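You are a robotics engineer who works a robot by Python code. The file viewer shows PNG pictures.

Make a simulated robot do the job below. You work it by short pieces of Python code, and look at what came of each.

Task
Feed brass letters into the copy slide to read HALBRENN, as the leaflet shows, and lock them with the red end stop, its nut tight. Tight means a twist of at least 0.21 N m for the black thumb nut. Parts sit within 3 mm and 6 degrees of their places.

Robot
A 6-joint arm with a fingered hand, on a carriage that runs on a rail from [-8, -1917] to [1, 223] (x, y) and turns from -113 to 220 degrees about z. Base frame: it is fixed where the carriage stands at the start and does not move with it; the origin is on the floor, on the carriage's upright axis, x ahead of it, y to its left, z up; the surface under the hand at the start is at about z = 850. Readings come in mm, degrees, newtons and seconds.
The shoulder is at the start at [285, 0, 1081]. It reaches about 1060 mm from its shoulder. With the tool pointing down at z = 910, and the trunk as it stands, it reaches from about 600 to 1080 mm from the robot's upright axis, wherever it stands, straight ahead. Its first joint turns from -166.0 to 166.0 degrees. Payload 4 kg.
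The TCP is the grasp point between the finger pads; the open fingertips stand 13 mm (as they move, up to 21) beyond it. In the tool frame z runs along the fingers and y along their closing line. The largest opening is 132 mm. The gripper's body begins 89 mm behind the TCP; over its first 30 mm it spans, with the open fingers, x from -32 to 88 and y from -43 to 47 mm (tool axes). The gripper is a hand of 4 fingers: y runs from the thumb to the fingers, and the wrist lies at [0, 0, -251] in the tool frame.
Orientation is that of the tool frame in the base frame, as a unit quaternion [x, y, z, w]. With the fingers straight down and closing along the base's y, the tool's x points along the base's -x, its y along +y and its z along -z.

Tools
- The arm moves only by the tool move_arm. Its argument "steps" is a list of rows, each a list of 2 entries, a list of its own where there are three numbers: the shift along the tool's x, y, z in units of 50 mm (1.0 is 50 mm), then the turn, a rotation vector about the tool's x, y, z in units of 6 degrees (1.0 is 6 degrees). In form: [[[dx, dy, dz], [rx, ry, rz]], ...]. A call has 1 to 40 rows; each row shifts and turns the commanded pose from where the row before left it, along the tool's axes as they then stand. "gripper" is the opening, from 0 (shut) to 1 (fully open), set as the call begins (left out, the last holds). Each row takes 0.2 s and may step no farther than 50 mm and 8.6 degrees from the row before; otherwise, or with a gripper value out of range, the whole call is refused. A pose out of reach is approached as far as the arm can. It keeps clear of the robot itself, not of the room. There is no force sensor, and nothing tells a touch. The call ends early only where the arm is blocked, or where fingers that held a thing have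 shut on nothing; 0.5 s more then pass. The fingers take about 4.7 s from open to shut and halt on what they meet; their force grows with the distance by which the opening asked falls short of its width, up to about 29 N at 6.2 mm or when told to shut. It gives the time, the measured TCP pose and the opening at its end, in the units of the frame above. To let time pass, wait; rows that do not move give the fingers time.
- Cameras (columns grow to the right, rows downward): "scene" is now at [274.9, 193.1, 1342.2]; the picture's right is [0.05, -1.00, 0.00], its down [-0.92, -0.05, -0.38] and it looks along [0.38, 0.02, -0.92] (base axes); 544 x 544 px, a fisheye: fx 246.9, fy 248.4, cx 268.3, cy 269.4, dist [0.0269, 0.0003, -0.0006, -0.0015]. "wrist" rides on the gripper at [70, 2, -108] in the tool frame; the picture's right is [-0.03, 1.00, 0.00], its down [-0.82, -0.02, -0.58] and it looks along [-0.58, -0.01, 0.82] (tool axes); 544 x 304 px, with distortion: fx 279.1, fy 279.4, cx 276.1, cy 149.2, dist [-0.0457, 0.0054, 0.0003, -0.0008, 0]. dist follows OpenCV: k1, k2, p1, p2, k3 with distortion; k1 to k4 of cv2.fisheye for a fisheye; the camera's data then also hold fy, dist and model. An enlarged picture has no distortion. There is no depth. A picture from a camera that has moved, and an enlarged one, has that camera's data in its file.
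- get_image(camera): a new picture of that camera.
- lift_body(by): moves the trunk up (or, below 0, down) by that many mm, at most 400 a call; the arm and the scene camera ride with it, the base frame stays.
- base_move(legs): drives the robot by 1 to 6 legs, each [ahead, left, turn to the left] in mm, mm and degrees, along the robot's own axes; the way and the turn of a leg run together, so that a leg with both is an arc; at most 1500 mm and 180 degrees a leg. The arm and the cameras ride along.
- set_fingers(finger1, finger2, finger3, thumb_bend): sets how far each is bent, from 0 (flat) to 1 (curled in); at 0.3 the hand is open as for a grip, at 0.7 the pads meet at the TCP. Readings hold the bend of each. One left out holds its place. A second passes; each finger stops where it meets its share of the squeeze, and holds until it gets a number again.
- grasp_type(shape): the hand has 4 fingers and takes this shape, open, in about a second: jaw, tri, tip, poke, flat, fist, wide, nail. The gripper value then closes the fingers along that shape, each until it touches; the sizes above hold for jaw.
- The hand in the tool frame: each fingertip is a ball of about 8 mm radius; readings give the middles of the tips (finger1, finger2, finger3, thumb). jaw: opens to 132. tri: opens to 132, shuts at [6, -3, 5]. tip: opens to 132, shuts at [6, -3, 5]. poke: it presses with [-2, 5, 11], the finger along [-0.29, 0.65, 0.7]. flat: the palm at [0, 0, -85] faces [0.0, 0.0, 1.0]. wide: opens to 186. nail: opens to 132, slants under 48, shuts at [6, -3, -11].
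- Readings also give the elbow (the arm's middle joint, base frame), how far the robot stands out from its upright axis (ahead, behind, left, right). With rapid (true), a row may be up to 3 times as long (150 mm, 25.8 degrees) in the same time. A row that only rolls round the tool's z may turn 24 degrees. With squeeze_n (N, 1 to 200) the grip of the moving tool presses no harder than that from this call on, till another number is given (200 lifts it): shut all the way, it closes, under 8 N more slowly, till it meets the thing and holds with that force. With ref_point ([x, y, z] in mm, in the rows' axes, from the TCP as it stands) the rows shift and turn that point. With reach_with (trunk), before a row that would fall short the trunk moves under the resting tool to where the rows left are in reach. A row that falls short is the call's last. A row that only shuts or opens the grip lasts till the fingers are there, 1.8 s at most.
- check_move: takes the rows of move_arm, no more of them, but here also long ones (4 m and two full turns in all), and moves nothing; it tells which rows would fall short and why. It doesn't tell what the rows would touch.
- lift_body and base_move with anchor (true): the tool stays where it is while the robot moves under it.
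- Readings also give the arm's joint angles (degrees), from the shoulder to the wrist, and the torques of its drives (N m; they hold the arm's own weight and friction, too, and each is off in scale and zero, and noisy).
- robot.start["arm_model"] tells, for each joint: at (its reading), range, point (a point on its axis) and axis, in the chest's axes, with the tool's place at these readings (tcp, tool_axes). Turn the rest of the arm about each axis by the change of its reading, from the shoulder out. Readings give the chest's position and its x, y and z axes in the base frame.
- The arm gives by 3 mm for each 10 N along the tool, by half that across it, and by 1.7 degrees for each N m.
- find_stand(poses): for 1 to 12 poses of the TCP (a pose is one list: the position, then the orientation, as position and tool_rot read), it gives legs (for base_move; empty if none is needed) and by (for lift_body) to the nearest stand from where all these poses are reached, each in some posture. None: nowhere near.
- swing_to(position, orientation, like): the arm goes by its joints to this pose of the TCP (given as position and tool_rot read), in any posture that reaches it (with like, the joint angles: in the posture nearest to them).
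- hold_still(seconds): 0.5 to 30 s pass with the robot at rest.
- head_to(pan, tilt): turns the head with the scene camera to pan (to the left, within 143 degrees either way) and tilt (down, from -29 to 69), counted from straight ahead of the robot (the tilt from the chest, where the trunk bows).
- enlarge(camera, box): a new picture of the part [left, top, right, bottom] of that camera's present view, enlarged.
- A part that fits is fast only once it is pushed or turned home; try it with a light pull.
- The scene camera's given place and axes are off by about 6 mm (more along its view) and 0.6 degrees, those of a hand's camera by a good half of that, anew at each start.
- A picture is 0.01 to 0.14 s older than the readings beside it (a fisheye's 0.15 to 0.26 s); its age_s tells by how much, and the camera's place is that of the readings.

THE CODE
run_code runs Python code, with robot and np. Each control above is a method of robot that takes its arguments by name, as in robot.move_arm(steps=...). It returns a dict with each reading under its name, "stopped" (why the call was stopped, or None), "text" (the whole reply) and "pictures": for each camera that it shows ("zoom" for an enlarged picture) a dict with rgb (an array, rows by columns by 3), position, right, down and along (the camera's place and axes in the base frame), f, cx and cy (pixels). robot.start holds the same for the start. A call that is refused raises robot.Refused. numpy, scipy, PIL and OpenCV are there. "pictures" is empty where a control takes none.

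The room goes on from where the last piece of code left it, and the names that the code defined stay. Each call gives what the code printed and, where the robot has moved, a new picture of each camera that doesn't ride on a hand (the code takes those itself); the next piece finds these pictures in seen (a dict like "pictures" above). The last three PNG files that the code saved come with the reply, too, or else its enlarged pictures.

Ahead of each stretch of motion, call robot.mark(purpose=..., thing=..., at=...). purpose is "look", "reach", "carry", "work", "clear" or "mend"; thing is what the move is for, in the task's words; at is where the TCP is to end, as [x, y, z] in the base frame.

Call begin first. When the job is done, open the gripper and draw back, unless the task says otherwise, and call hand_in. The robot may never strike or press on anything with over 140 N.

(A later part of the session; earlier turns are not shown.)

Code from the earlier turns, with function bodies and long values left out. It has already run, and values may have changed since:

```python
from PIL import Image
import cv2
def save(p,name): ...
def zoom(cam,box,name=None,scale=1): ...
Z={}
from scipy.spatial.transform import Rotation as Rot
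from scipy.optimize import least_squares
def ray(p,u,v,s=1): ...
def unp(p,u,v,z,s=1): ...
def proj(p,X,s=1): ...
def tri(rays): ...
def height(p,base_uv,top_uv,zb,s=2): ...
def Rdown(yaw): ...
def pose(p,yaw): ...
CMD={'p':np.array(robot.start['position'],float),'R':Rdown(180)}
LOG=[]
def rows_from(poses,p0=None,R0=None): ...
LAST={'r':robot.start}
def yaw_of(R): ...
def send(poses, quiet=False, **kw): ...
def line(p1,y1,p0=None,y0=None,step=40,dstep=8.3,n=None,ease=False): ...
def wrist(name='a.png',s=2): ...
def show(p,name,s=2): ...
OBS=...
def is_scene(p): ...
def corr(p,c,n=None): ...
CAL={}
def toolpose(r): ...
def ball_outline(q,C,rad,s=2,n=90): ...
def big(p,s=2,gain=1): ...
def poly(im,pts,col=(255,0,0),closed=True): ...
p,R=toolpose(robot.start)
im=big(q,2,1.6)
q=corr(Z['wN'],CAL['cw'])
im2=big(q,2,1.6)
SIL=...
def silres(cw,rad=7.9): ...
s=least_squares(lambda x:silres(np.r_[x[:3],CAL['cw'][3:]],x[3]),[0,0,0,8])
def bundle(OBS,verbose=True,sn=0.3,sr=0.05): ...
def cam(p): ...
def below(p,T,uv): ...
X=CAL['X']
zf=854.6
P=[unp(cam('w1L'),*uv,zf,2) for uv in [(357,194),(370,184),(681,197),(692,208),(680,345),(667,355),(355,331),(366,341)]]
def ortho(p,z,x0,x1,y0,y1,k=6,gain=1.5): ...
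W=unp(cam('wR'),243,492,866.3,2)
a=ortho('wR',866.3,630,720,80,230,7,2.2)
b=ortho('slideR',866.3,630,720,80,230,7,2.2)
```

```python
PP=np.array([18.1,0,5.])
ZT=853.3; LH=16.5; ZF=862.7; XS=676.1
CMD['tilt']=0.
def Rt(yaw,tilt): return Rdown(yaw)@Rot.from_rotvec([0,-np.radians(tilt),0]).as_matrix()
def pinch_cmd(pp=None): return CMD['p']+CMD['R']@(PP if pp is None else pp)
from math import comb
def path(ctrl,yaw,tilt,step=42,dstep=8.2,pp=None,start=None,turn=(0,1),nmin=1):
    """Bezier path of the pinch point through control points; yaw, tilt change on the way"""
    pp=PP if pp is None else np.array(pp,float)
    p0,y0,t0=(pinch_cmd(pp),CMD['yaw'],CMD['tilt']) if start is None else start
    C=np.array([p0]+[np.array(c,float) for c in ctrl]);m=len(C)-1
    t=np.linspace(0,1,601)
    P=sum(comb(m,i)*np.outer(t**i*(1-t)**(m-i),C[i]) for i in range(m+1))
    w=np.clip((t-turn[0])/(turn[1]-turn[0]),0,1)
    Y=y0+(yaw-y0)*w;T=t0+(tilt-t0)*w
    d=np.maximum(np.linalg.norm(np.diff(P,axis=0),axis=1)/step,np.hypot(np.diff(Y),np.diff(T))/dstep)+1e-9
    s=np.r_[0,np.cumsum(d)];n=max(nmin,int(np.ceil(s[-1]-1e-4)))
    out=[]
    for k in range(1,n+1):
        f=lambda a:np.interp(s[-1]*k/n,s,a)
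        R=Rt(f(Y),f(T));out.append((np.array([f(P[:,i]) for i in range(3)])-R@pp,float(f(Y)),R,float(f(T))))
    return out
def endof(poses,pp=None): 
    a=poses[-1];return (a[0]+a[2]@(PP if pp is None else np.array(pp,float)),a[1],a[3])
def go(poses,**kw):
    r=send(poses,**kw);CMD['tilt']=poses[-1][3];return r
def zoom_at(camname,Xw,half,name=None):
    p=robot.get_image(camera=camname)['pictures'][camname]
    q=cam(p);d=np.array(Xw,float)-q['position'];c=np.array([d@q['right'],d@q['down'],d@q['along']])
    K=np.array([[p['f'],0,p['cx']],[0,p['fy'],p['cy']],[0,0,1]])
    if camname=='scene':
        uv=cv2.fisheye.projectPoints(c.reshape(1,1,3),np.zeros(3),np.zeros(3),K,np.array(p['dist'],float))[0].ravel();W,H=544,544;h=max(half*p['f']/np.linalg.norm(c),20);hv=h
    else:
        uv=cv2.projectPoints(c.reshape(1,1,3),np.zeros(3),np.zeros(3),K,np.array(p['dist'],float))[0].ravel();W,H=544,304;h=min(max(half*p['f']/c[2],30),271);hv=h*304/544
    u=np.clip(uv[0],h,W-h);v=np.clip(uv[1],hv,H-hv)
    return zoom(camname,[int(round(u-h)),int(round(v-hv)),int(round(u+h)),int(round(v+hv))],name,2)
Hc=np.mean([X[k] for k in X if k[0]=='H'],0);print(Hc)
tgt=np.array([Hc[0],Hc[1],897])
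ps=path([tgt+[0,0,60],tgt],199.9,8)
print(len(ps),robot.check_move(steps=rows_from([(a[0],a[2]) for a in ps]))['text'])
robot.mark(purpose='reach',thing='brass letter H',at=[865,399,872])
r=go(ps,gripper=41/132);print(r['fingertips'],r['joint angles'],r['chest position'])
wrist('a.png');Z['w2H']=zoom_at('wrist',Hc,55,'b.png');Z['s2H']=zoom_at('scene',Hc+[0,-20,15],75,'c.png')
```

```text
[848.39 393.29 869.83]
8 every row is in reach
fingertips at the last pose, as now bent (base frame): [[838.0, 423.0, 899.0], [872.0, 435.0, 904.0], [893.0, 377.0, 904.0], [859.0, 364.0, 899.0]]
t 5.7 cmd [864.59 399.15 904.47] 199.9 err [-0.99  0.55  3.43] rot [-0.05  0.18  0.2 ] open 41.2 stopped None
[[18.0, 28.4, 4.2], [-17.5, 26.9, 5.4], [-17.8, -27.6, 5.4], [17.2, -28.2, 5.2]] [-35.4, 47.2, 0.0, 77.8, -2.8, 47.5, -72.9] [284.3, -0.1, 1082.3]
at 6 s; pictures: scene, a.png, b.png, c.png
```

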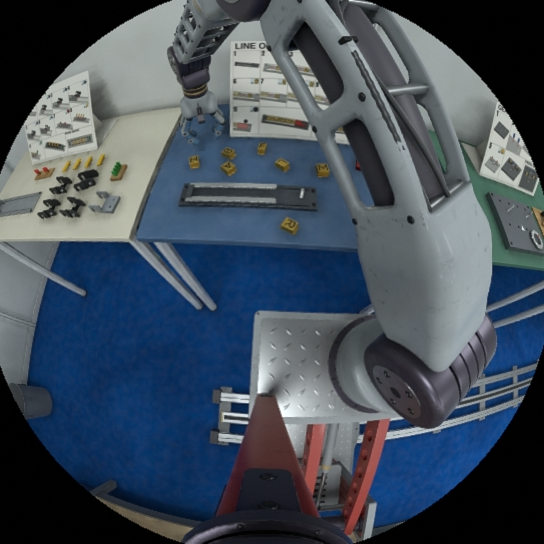

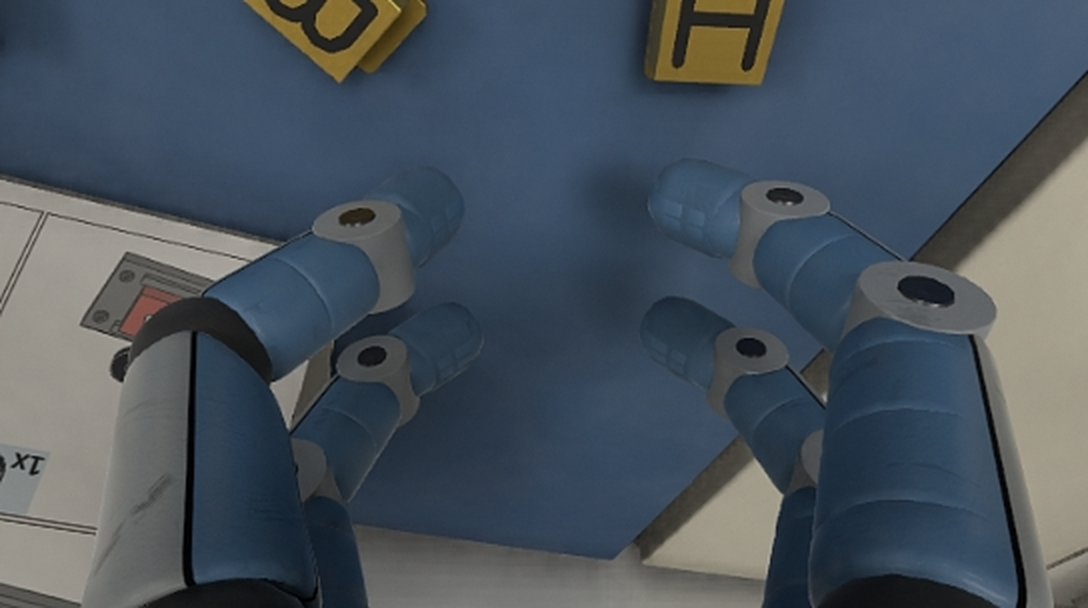

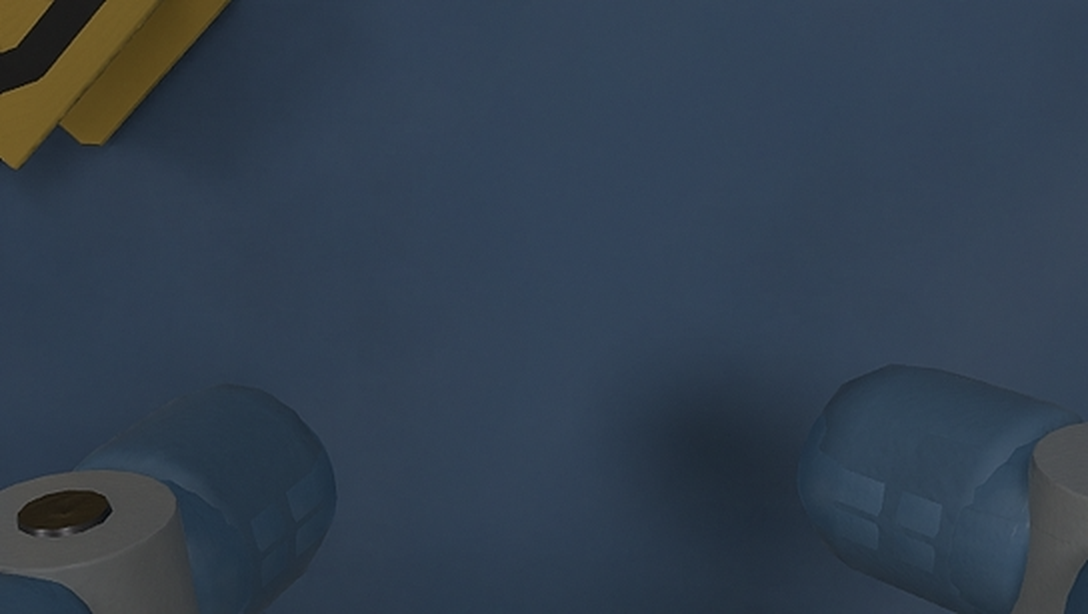

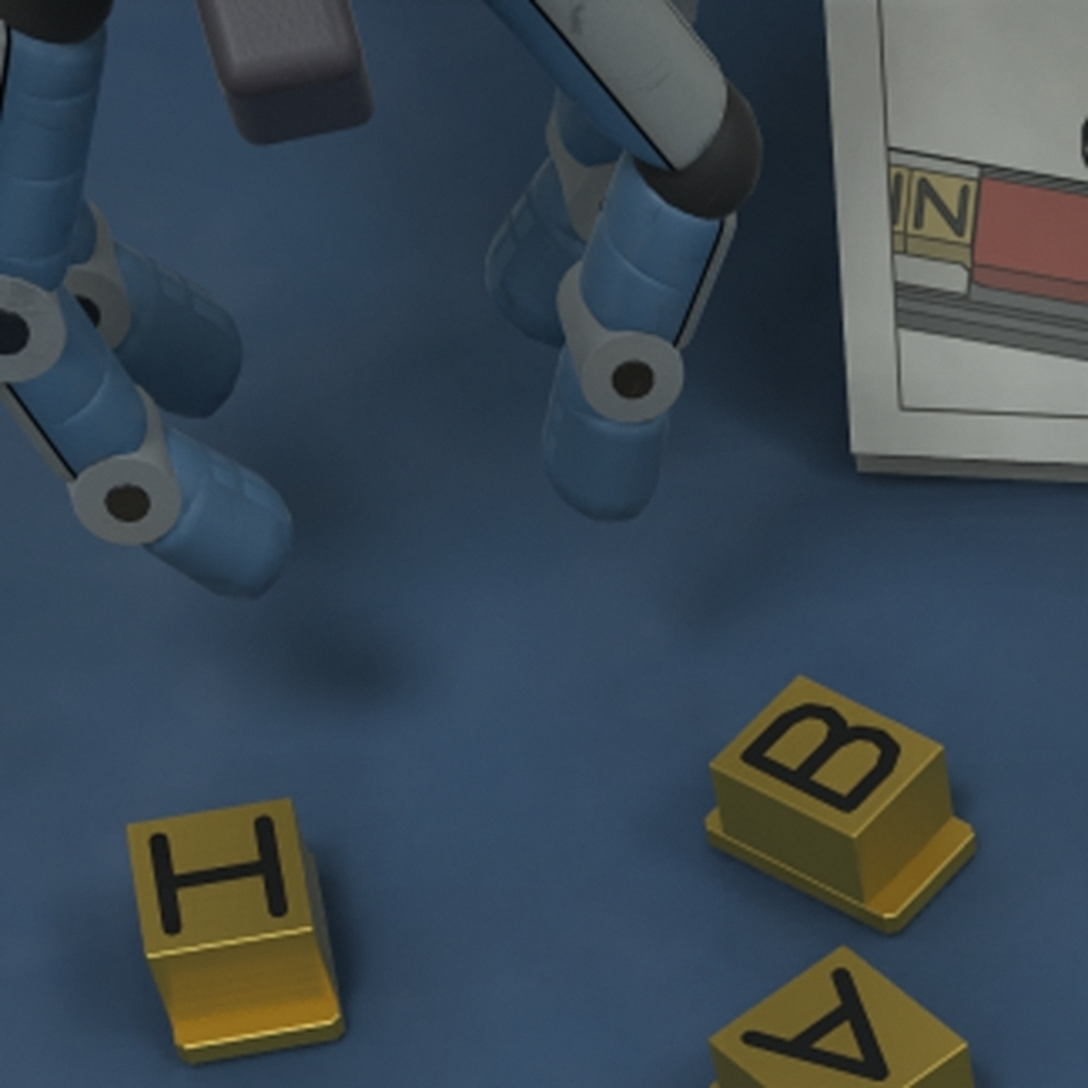

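```python
from scipy.ndimage import map_coordinates,gaussian_filter
BL=29.3
WID={'H':26.4,'A':28.2,'L':22.4,'B':24.3,'R':24.3,'E':22.4,'N1':27.4,'N2':27.4,'F':21.5,'M':31.}
def Rz(a): return Rot.from_rotvec([0,0,np.radians(a)]).as_matrix()
def letter_model(w):
    # letter frame: x = up of the glyph, y = its left, origin at the middle of the top face
    a,b,f,c=BL/2,w/2,19.95,1.5
    top=np.array([[a,b,0],[a,-b,0],[-a,-b,0],[-a,b,0]])
    fl=np.array([[f,b-c],[f,c-b],[f-c,-b],[c-f,-b],[-f,c-b],[-f,b-c],[c-f,b],[f-c,b]])
    return top,top+[0,0,-13.4],np.c_[fl,np.full(8,-13.4)],np.c_[fl,np.full(8,-LH)]
def draw_letter(im,q,w,c,R,col=(255,0,0),s=2):
    t,m,f1,f2=[proj(q,c+P@R.T,s) for P in letter_model(w)]
    poly(im,t,col);poly(im,f1,(0,255,0));poly(im,f2,(0,255,255))
    for i in range(4): poly(im,[t[i],m[i]],col,False)
def brass(rgb):
    a=rgb.astype(float);return (a[...,0]-a[...,2])/(a[...,0]+a[...,2]+10)
def sil_points(q,w,c,R):
    t,m,f1,f2=letter_model(w);out=[]
    solids=[np.vstack([t,m]),np.vstack([f1,f2])]
    uvs=[proj(q,c+S@R.T).astype(np.float32) for S in solids]
    hulls=[cv2.convexHull(u,returnPoints=False).ravel() for u in uvs]
    for k in (0,1):
        h=hulls[k];S=solids[k];u=uvs[k];cen=u.mean(0);other=uvs[1-k][hulls[1-k]]
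        for i,j in zip(h,np.roll(h,-1)):
            L=np.linalg.norm(u[i]-u[j])
            if L<6: continue
            n=np.array([u[j][1]-u[i][1],u[i][0]-u[j][0]])/L
            if n@(u[i]-cen)<0:n=-n
            for s in np.arange(2.5,L-2,3)/L:
                P=S[i]+(S[j]-S[i])*s;uv=proj(q,c+R@P)
                if cv2.pointPolygonTest(other,(float(uv[0]),float(uv[1])),True)<-1.5: out.append((P,uv,n))
    return out
def fit_letter(pics,w,c,phi,free='xyf',R0=None,show_as=None,rng=(4,2,1,0.6)):
    """silhouette fit; free: x y z f(yaw) a b (tilts) w"""
    qs=[cam(p) for p in pics];Bs=[gaussian_filter(q['rgb'].astype(float)[...,0]-q['rgb'].astype(float)[...,2],0.7) for q in qs];Ms=[gaussian_filter(brass(q['rgb']),0.7) for q in qs]
    names='xyzfabw';x=np.array([*c,phi,0,0,w],float);ii=[names.index(k) for k in free]
    Rof=lambda x:Rot.from_rotvec(np.radians([x[4],x[5],0])).as_matrix()@Rz(x[3])
    for rg in rng:
        D=[]
        for q,B,M in zip(qs,Bs,Ms):
            sc=q['f']/((x[:3]-q['position'])@q['along']);r=max(rg*sc,2.5);ts=np.arange(-r,r,0.25);P_,U_,N_=[],[],[]
            for P,uv,n in sil_points(q,x[6],x[:3],Rof(x)):
                L=uv+np.outer(ts,n)
                if L.min()<3 or L[:,0].max()>B.shape[1]-4 or L[:,1].max()>B.shape[0]-4: continue
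                s=lambda I,d:map_coordinates(I,(L+d*n).T[::-1],order=1)
                g=(s(B,-0.7)-s(B,0.7))*(s(M,-2)>0.08)*(s(M,2)<0.08)
                k=g.argmax()
                if g[k]>4: P_.append(P);U_.append(L[k]);N_.append(n)
            if P_: D.append((q,np.array(P_),np.array(U_),np.array(N_)))
        def res(v):
            y=x.copy();y[ii]=v;R=Rof(y)
            return np.concatenate([((proj(q,y[:3]+(P+np.outer(np.sign(P[:,1])*(y[6]-x[6])/2,[0,1,0]))@R.T)-U)*N).sum(1) for q,P,U,N in D]+[(v-x[ii])*0.05])
        s=least_squares(res,x[ii],loss='cauchy',f_scale=max(0.5,rg));x[ii]=s.x
    if show_as:
        ims=[]
        for q in qs:
            im=big(q,2,1.4);draw_letter(im,q,x[6],x[:3],Rof(x))
            v=int(np.clip(proj(q,x[:3],2)[1]-280,0,im.shape[0]-614));ims.append(im[v:v+614])
        Image.fromarray(np.vstack(ims)).save(show_as)
    return x,round(float(np.median(np.abs(s.fun))),2),len(s.fun)
def blobs():
    p=robot.get_image(camera='scene')['pictures']['scene'];q=cam(p)
    m=((brass(p['rgb'])>0.2)&(p['rgb'][...,1]>0.6*p['rgb'][...,0])).astype(np.uint8);m[:135]=0;m[250:]=0;m[:,:165]=0;m[:,455:]=0
    m=cv2.morphologyEx(m,cv2.MORPH_CLOSE,np.ones((2,2)))
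    n,l,st,ce=cv2.connectedComponentsWithStats(m);K=np.array([[p['f'],0,p['cx']],[0,p['fy'],p['cy']],[0,0,1]]);out=[]
    for i in range(1,n):
        if st[i,4]<25: continue
        xy=cv2.fisheye.undistortPoints(ce[i].reshape(1,1,2),K,np.array(p['dist'],float)).ravel()
        d=q['along']+xy[0]*q['right']+xy[1]*q['down'];out.append(np.r_[(q['position']+d*(861-q['position'][2])/d[2])[:2],st[i,4]])
    return np.array(out)
print(blobs())
P=np.array([unp(cam('s2H'),*uv,869.8,2) for uv in [(127,825),(291,798),(311,927),(148,957)]]);print(P.mean(0),np.degrees(np.arctan2(*(P[0]-P[3]+P[1]-P[2])[1::-1])))
Z['s2H2']=zoom_at('scene',P.mean(0),60);Z['w2H2']=zoom('wrist',[100,0,400,168],'b.png',2)
LET={}
LET['H'],e,n=fit_letter(['s2H2'],26.4,P.mean(0),np.degrees(np.arctan2(*(P[0]-P[3]+P[1]-P[2])[1::-1])),'xyfw');print(LET['H'],e,n)
print(fit_letter(['s2H2','w2H2'],26.4,LET['H'][:3],LET['H'][3],'xyf',show_as='a.png'))
print(fit_letter(['w2H2'],26.4,LET['H'][:3],LET['H'][3],'xyf'))
```

```text
[[850.3  234.21  67.  ]
 [827.14 327.64  84.  ]
 [791.34 423.76  86.  ]
 [785.48 173.5   97.  ]
 [764.91 318.47 116.  ]
 [775.32  63.5  129.  ]
 [587.34 152.77 163.  ]]
[797.17 425.88 869.8 ] 16.689072286281252
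[797.38 426.27 869.8   16.92   0.     0.    26.5 ] 0.22 102
(array([797.37, 426.31, 869.8 ,  16.97,   0.  ,   0.  ,  26.4 ]), 0.25, 101)
(array([797.38, 426.27, 869.8 ,  16.92,   0.  ,   0.  ,  26.4 ]), 0.0, 3)
at 6 s; pictures: b.png, a.png
```

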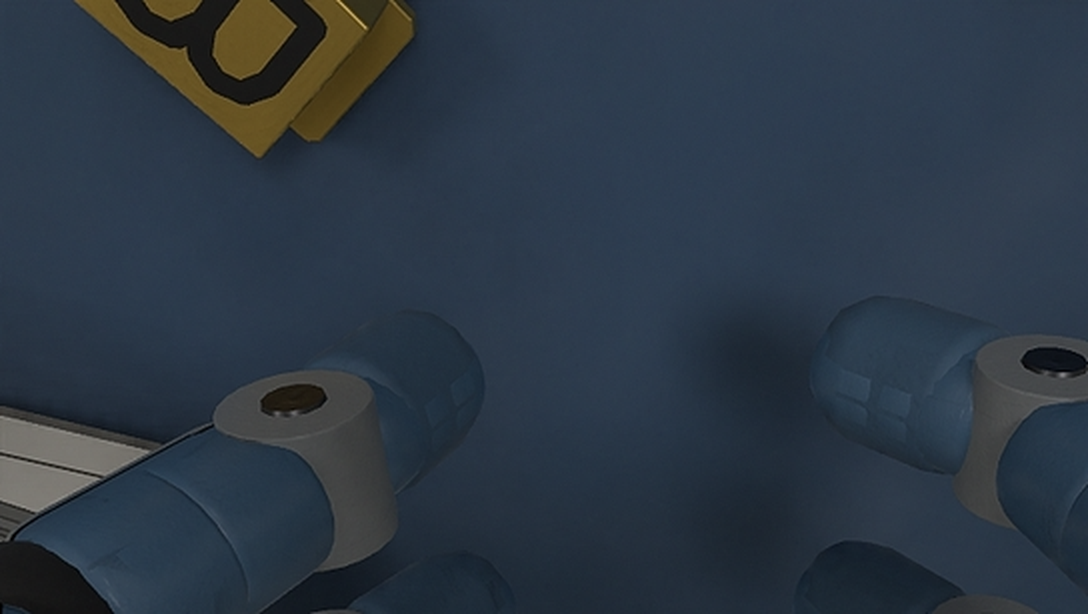

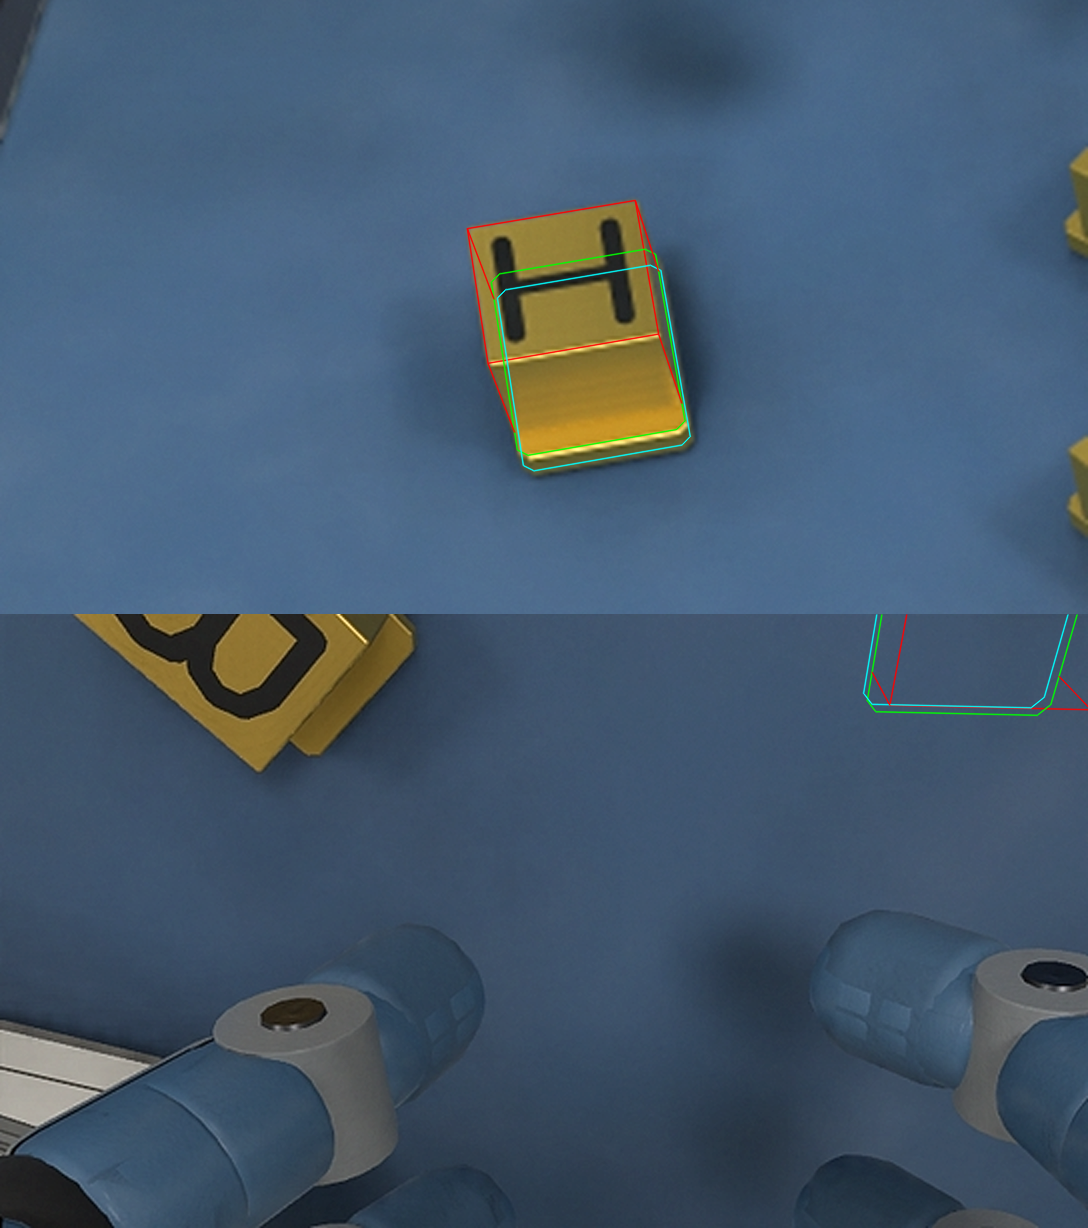

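```python
wrist('a.png');Z['w2H3']=zoom('wrist',[250,0,450,112],'b.png',2);Z['s2H3']=zoom('scene',[150,110,270,230],'c.png',2)
print(blobs())
```

```text
[[850.3  234.21  67.  ]
 [827.4  327.58  84.  ]
 [791.34 423.76  86.  ]
 [785.49 173.67  96.  ]
 [764.95 318.51 118.  ]
 [774.93  63.54 127.  ]
 [587.1  152.7  163.  ]]
at 6 s; pictures: a.png, b.png, c.png
```

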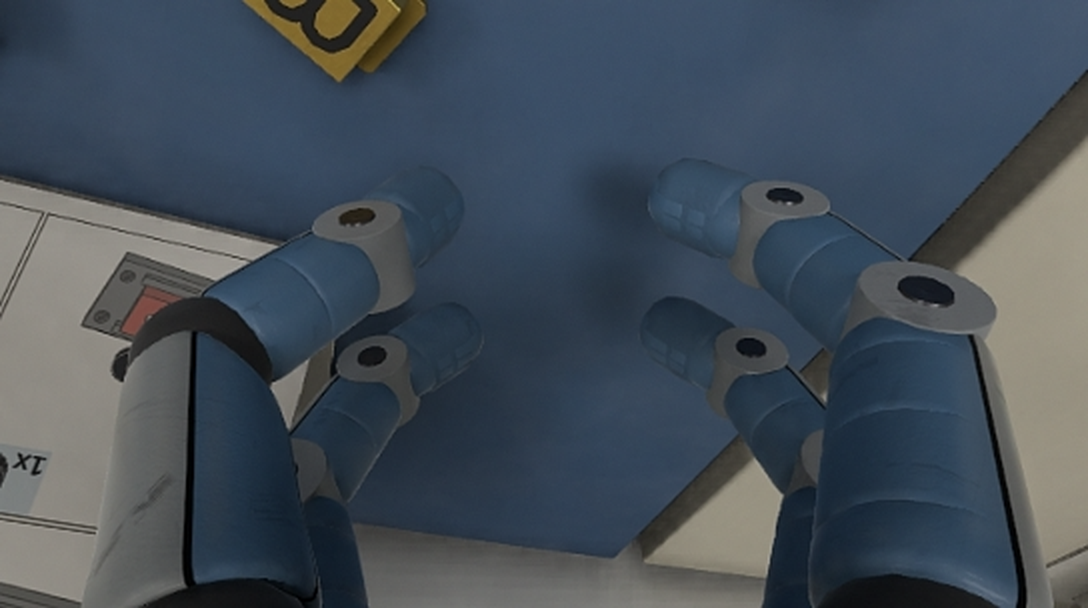

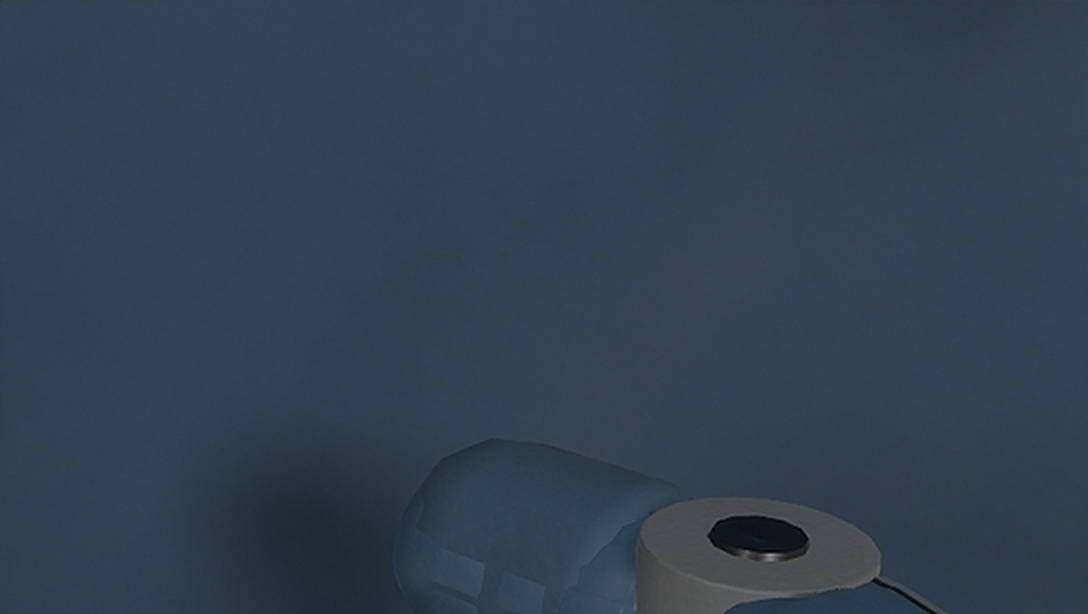

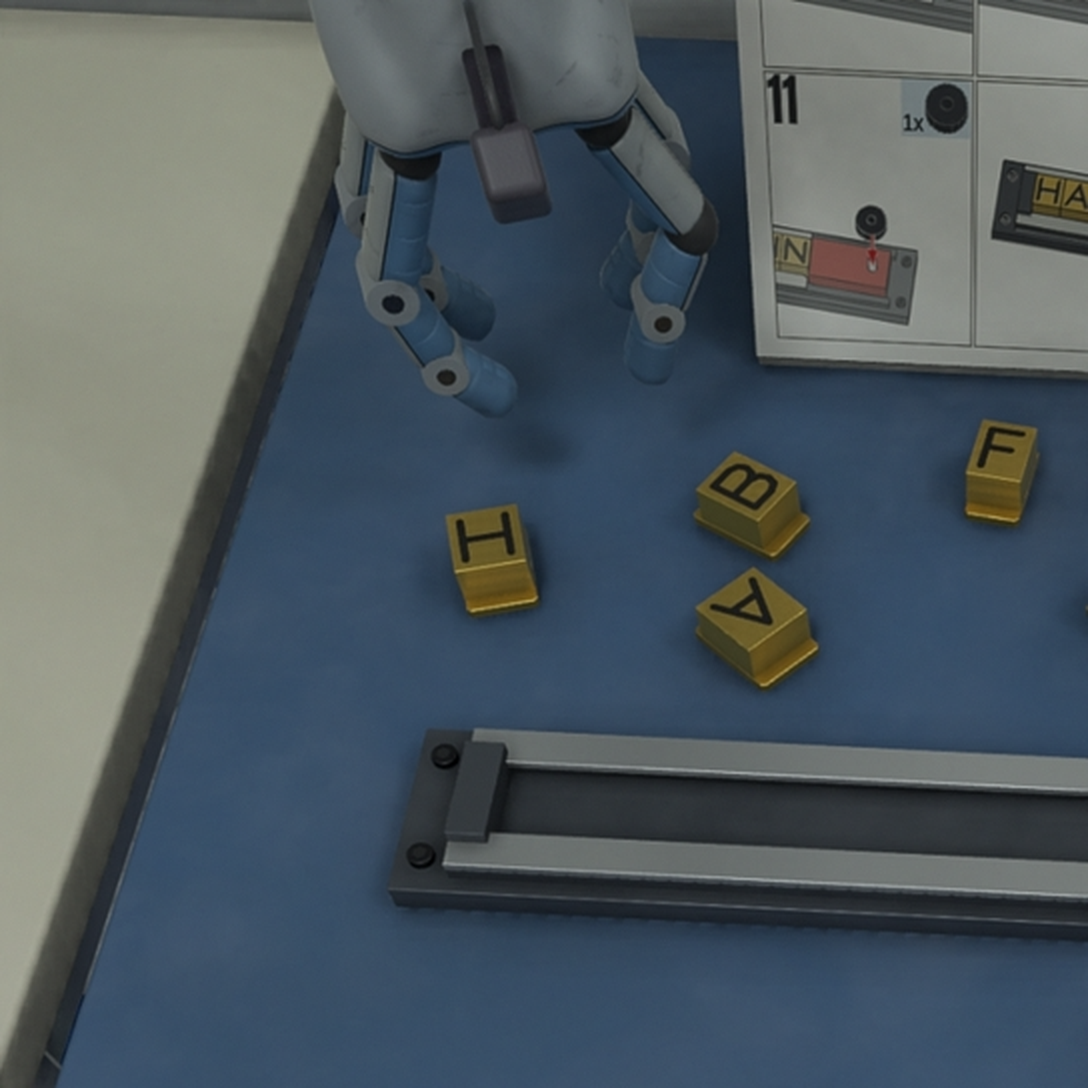

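```python
r=robot.hold_still(seconds=0.5);LAST['r']=r;print(r['time'],r['position'],CMD['p'])
b=blobs();print(b)
wrist('a.png');Z['s2H3']=zoom('scene',[150,110,270,230],'c.png',2);print(Z['s2H3']['age_s'])
```

```text
6.5 [863.7, 399.7, 908.0] [864.59 399.15 904.47]
[[850.59 234.21  65.  ]
 [827.14 327.64  84.  ]
 [785.66 173.63  98.  ]
 [764.91 318.47 116.  ]
 [762.05 442.95  89.  ]
 [774.98  63.43 127.  ]
 [586.98 152.63 164.  ]]
0.197
at 6 s; pictures: scene, a.png, c.png
```

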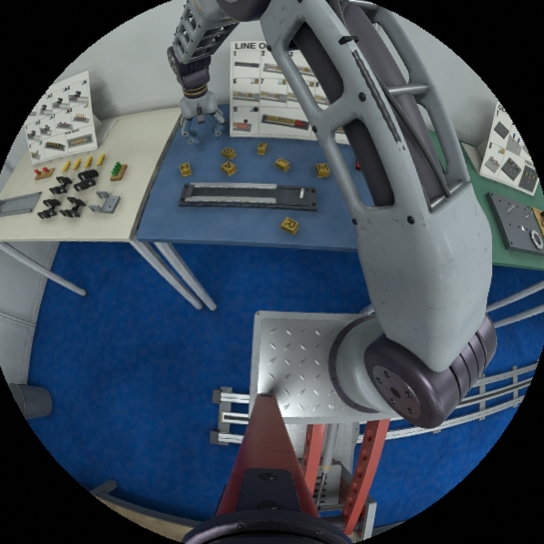

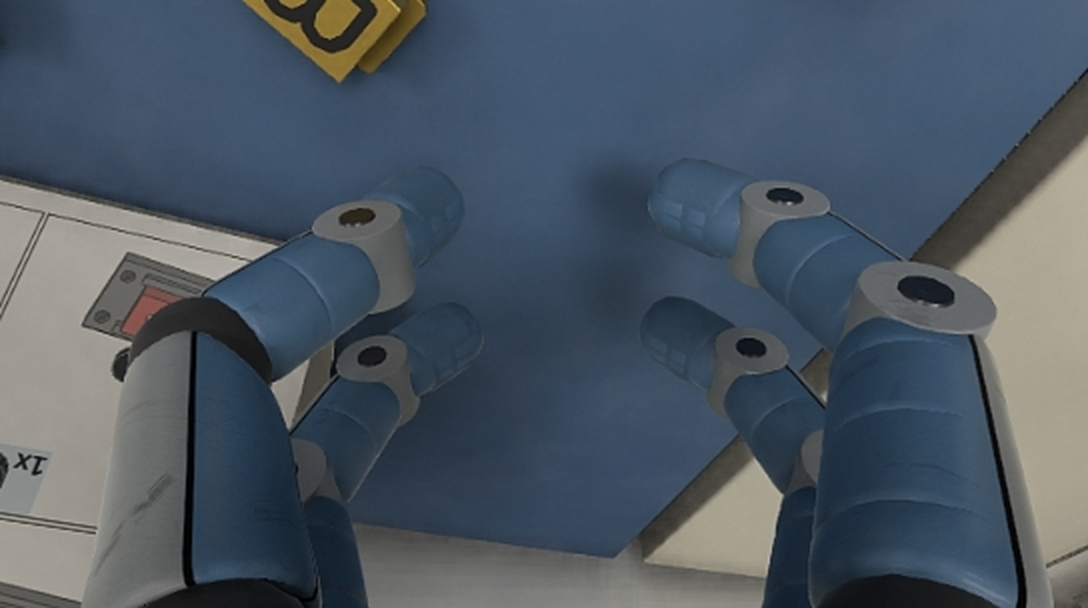

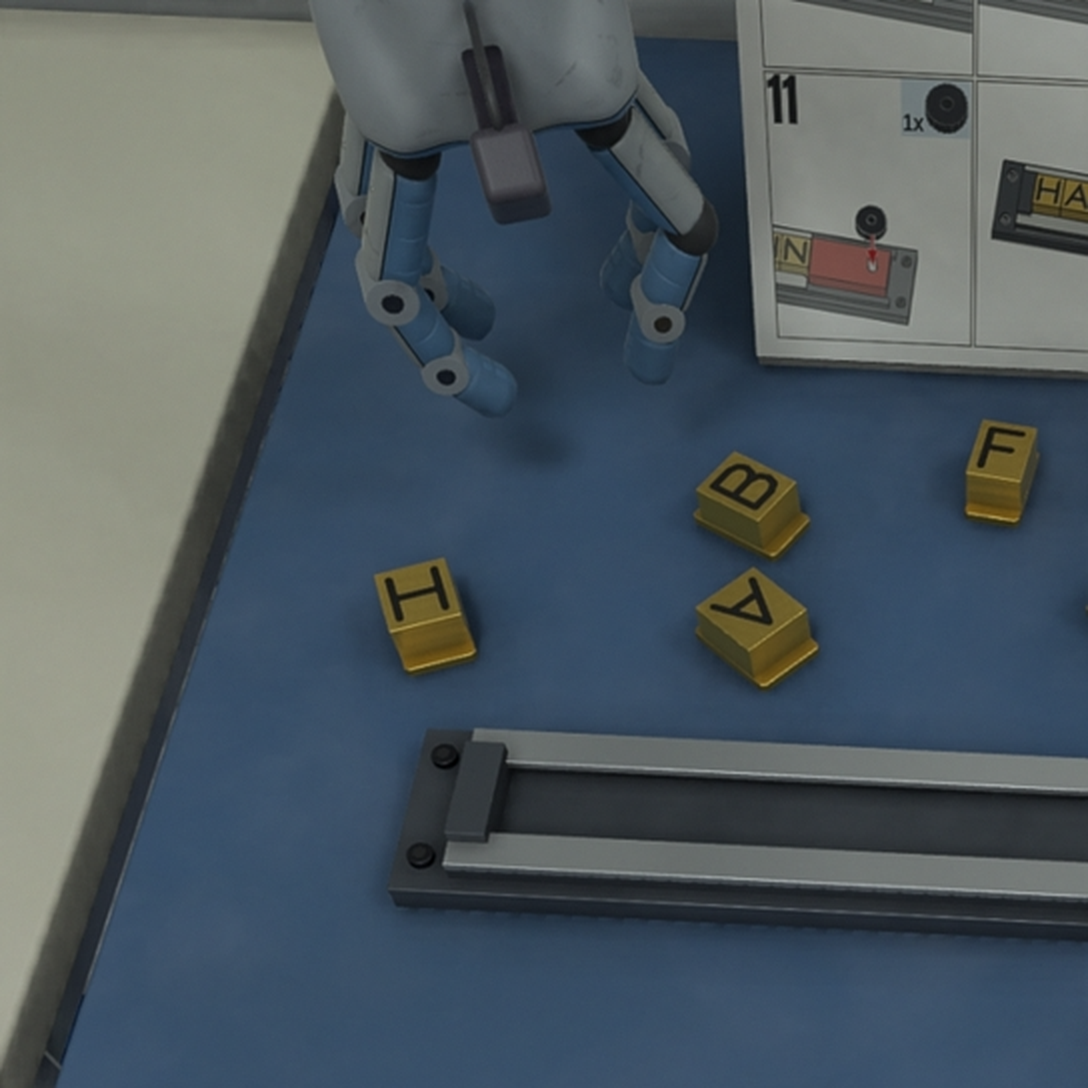

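```python
P=np.array([unp(cam('s2H3'),*uv,869.8,2) for uv in [(375,573),(443,558),(461,612),(390,631)]]);ph=np.degrees(np.arctan2(*(P[0]-P[3]+P[1]-P[2])[1::-1]))
Z['s2H4']=zoom_at('scene',P.mean(0),60)
LET['H'],e,n=fit_letter(['s2H4'],26.4,P.mean(0),ph,'xyf');print(LET['H'],e,n)
def off():
    p,R=toolpose(LAST['r']);return p+R@PP-pinch_cmd()
def offyaw():
    p,R=toolpose(LAST['r']);return np.degrees(Rot.from_matrix(R@CMD['R'].T).as_rotvec())[2]
tgt=np.r_[LET['H'][:2],888]-off()
ps=path([tgt+[5,-3,12],tgt],LET['H'][3]+180,8,step=30)
robot.mark(purpose='reach',thing='brass letter H',at=list(map(float,ps[-1][0]-[0,0,23])))
r=go(ps)
Z['w3H']=zoom_at('wrist',LET['H'][:3],55);Z['s3H']=zoom_at('scene',LET['H'][:3]+[0,0,10],60,'c.png')
print(fit_letter(['w3H'],26.4,LET['H'][:3],LET['H'][3],'xyf'))
print(fit_letter(['w3H'],26.4,LET['H'][:3],LET['H'][3],'xyzf',show_as='a.png'))
print(fit_letter(['s3H'],26.4,LET['H'][:3],LET['H'][3],'xyf'))
print(fit_letter(['w1H'],26.4,Hc,19.9,'xyfw'))
```

```text
[767.56 446.32 869.8   22.91   0.     0.    26.4 ] 0.23 104
t 7.7 cmd [784.3  452.46 891.99] 202.9 err [ 1.2  -0.76  2.91] rot [-0.16 -0.22 -0.15] open 41.2 stopped None
(array([767.44, 448.59, 869.8 ,  22.83,   0.  ,   0.  ,  26.4 ]), 0.54, 189)
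(array([767.12, 448.41, 870.62,  22.81,   0.  ,   0.  ,  26.4 ]), 0.22, 191)
(array([767.71, 445.92, 869.8 ,  22.85,   0.  ,   0.  ,  26.4 ]), 0.23, 104)
(array([848.34, 393.13, 869.83,  19.96,   0.  ,   0.  ,  26.78]), 0.27, 102)
at 8 s; pictures: scene, c.png, a.png
```

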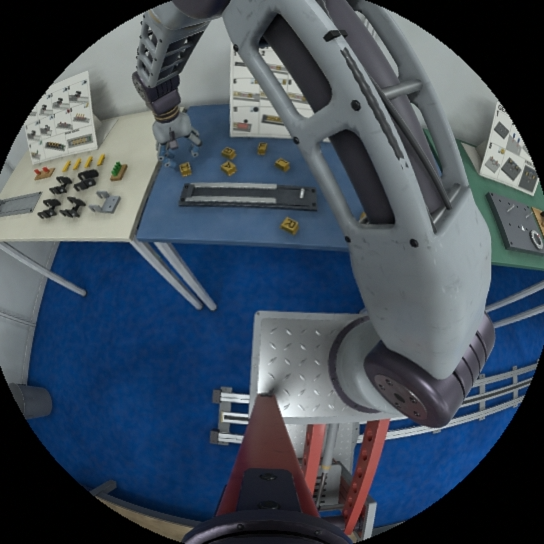

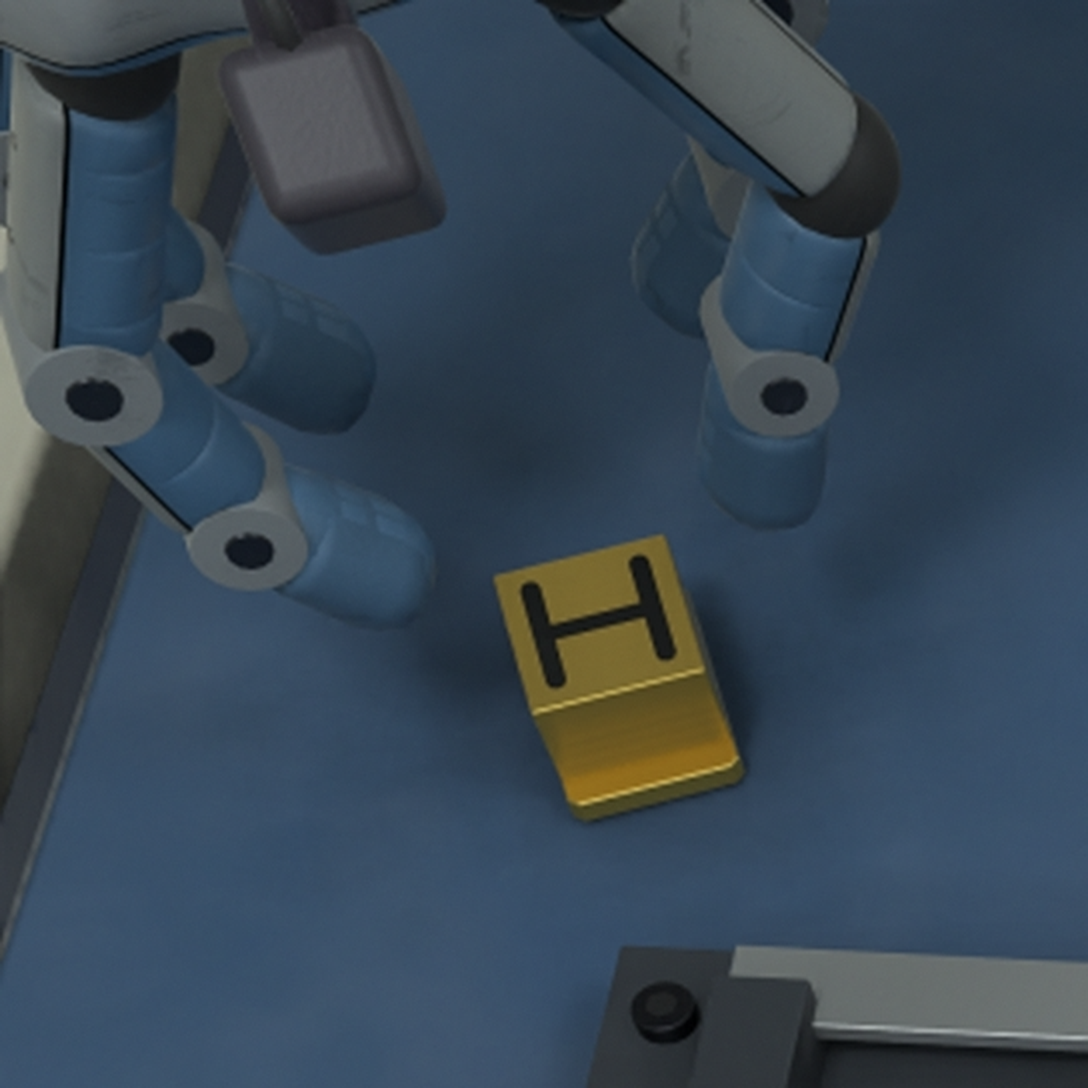

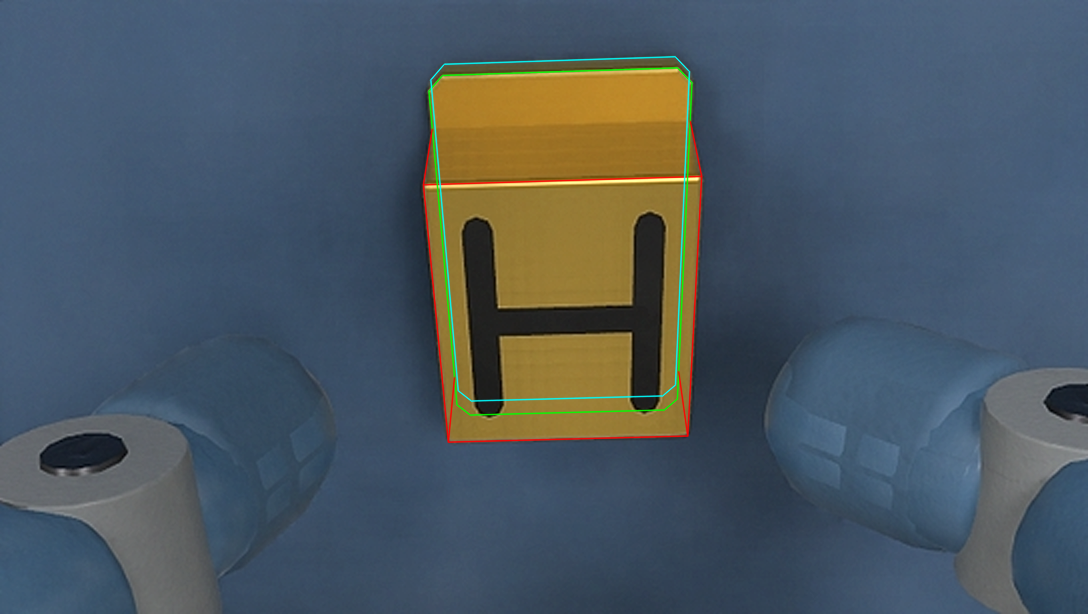

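```python
def pinch_meas():
    p,R=toolpose(LAST['r']);return p+R@PP
def stay(n=1): return [(CMD['p'].copy(),CMD['yaw'],CMD['R'].copy(),CMD['tilt'])]*n
tgt=np.array([767.3,448.5,865.0])
r=go(path([tgt-off()],202.9,8,step=12));print('pinch',pinch_meas())
Z['w4H']=zoom_at('wrist',LET['H'][:3],55)
x,e,n=fit_letter(['w4H'],26.5,[767.3,448.5,870],22.8,'xyzf');print(x,e,n)
if np.linalg.norm(x[:2]-pinch_meas()[:2])<2.5 and n>100:
    r=go(stay(),gripper=19/132,squeeze_n=16);print(r['fingertips'],r['bend'],pinch_meas())
    Z['w5H']=zoom_at('wrist',LET['H'][:3],55)
    print(fit_letter(['w5H'],26.5,x[:3],x[3],'xyzf',show_as='a.png'));wrist('b.png')
```

```text
t 8.4 cmd [781.96 455.94 869.6 ] 202.9 err [ 0.64 -0.34  2.2 ] rot [-0.07 -0.09 -0.13] open 41.2 stopped None
pinch [766.73 448.92 864.31]
[767.5  447.85 868.12  22.9    0.     0.    26.5 ] 0.13 185
t 9.7 cmd [781.96 455.94 869.6 ] 202.9 err [ 0.94 -0.34  2.3 ] rot [-0.05 -0.2  -0.13] open 23.3 stopped None
[[18.5, 18.0, 4.5], [-18.1, 5.8, -0.9], [-18.2, -6.5, 0.3], [18.0, -18.1, 4.0]] [0.64, 0.72, 0.72, 0.62] [767.04 448.93 864.38]
(array([766.48, 450.35, 867.98,  22.76,   0.  ,   0.  ,  26.5 ]), 0.1, 169)
at 10 s; pictures: scene, a.png, b.png
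```

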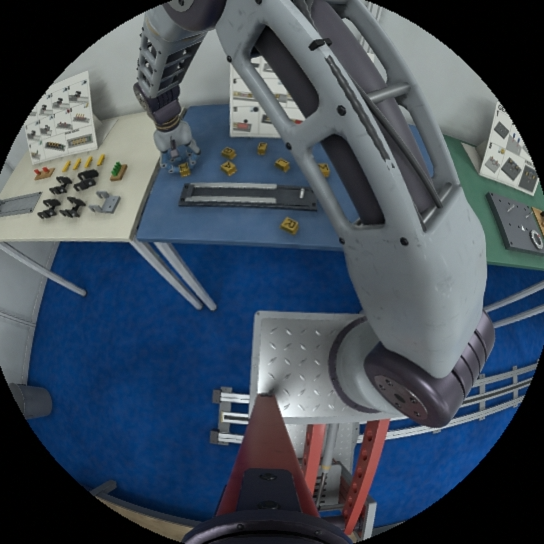

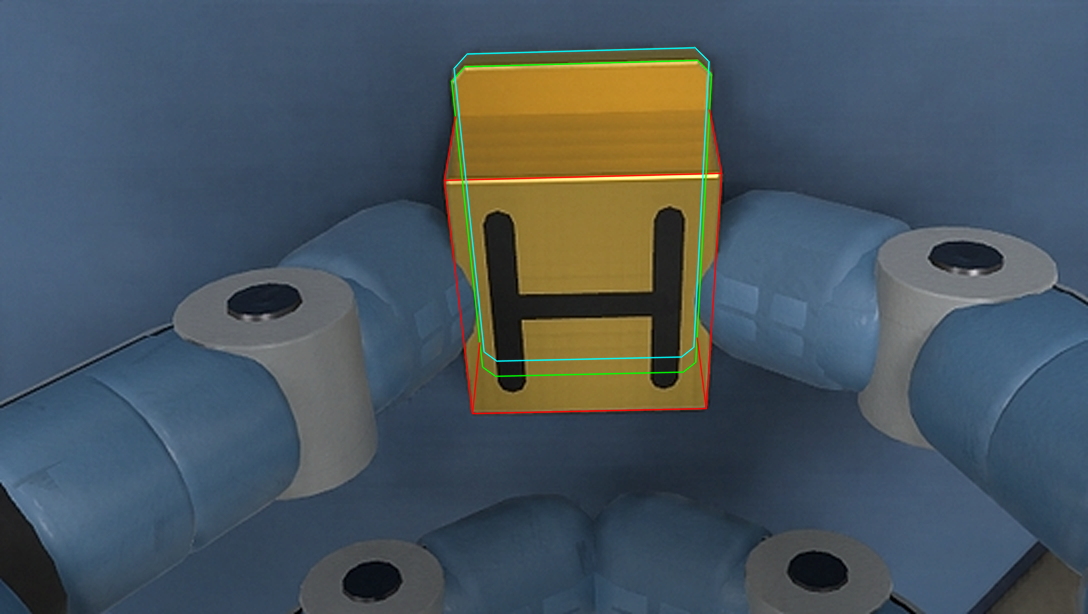

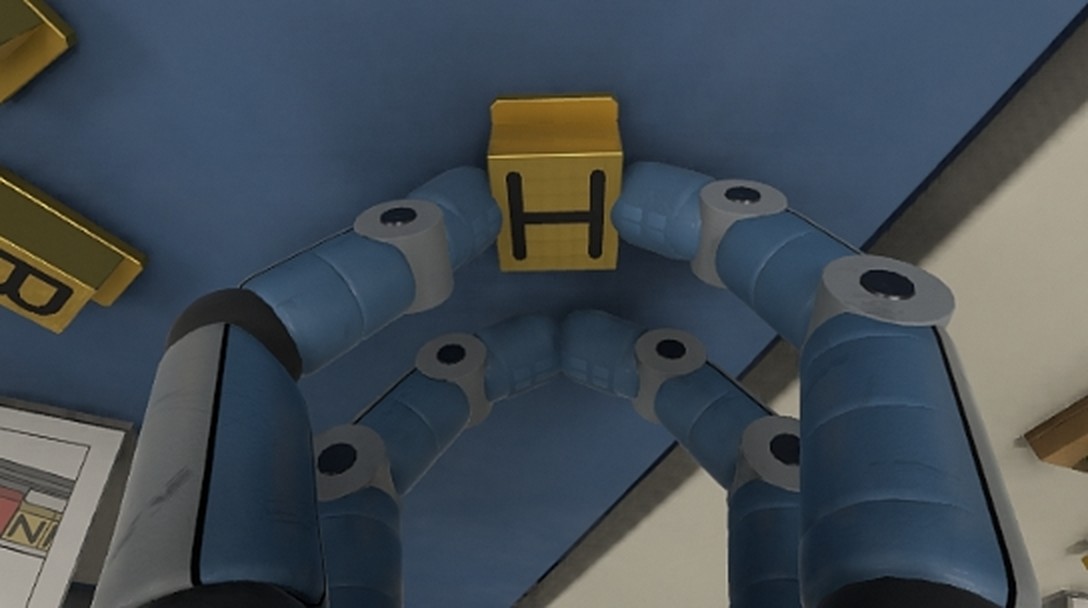

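```python
def carry_path(tgt,yaw,tilt=8,top=925,lift=16):
    p0=pinch_cmd()
    a=path([p0+[0,0,lift]],CMD['yaw'],CMD['tilt'],step=8)
    s=endof(a);p1=s[0]
    b=path([[p1[0],p1[1],top],[tgt[0],tgt[1],top+10],tgt+[0,0,8]],yaw,tilt,start=s,step=36,turn=(0.05,0.9))
    return a+b+path([tgt],yaw,tilt,start=endof(b))
tgt=np.array([XS,169,ZF+13+11])-[0.5,0.3,2.0]
ps=carry_path(tgt,180)
robot.mark(purpose='carry',thing='brass letter H',at=[695,169,883])
r=go(ps);print(r['fingertips'],pinch_meas())
wrist('a.png');Z['w6']=zoom_at('wrist',pinch_meas()+[-8,10,-5],75,'b.png');Z['s6']=zoom_at('scene',[XS,165,875],60,'c.png')
```

```text
t 12.5 cmd [692.83 168.7  892.17] 180.0 err [0.77 1.5  2.93] rot [-0.12  0.2   0.11] open 23.0 stopped None
[[17.5, 19.5, 4.3], [-18.1, 5.8, -0.9], [-18.2, -6.5, 0.3], [18.1, -18.2, 4.3]] [676.35 170.15 887.69]
at 12 s; pictures: scene, a.png, b.png, c.png
```

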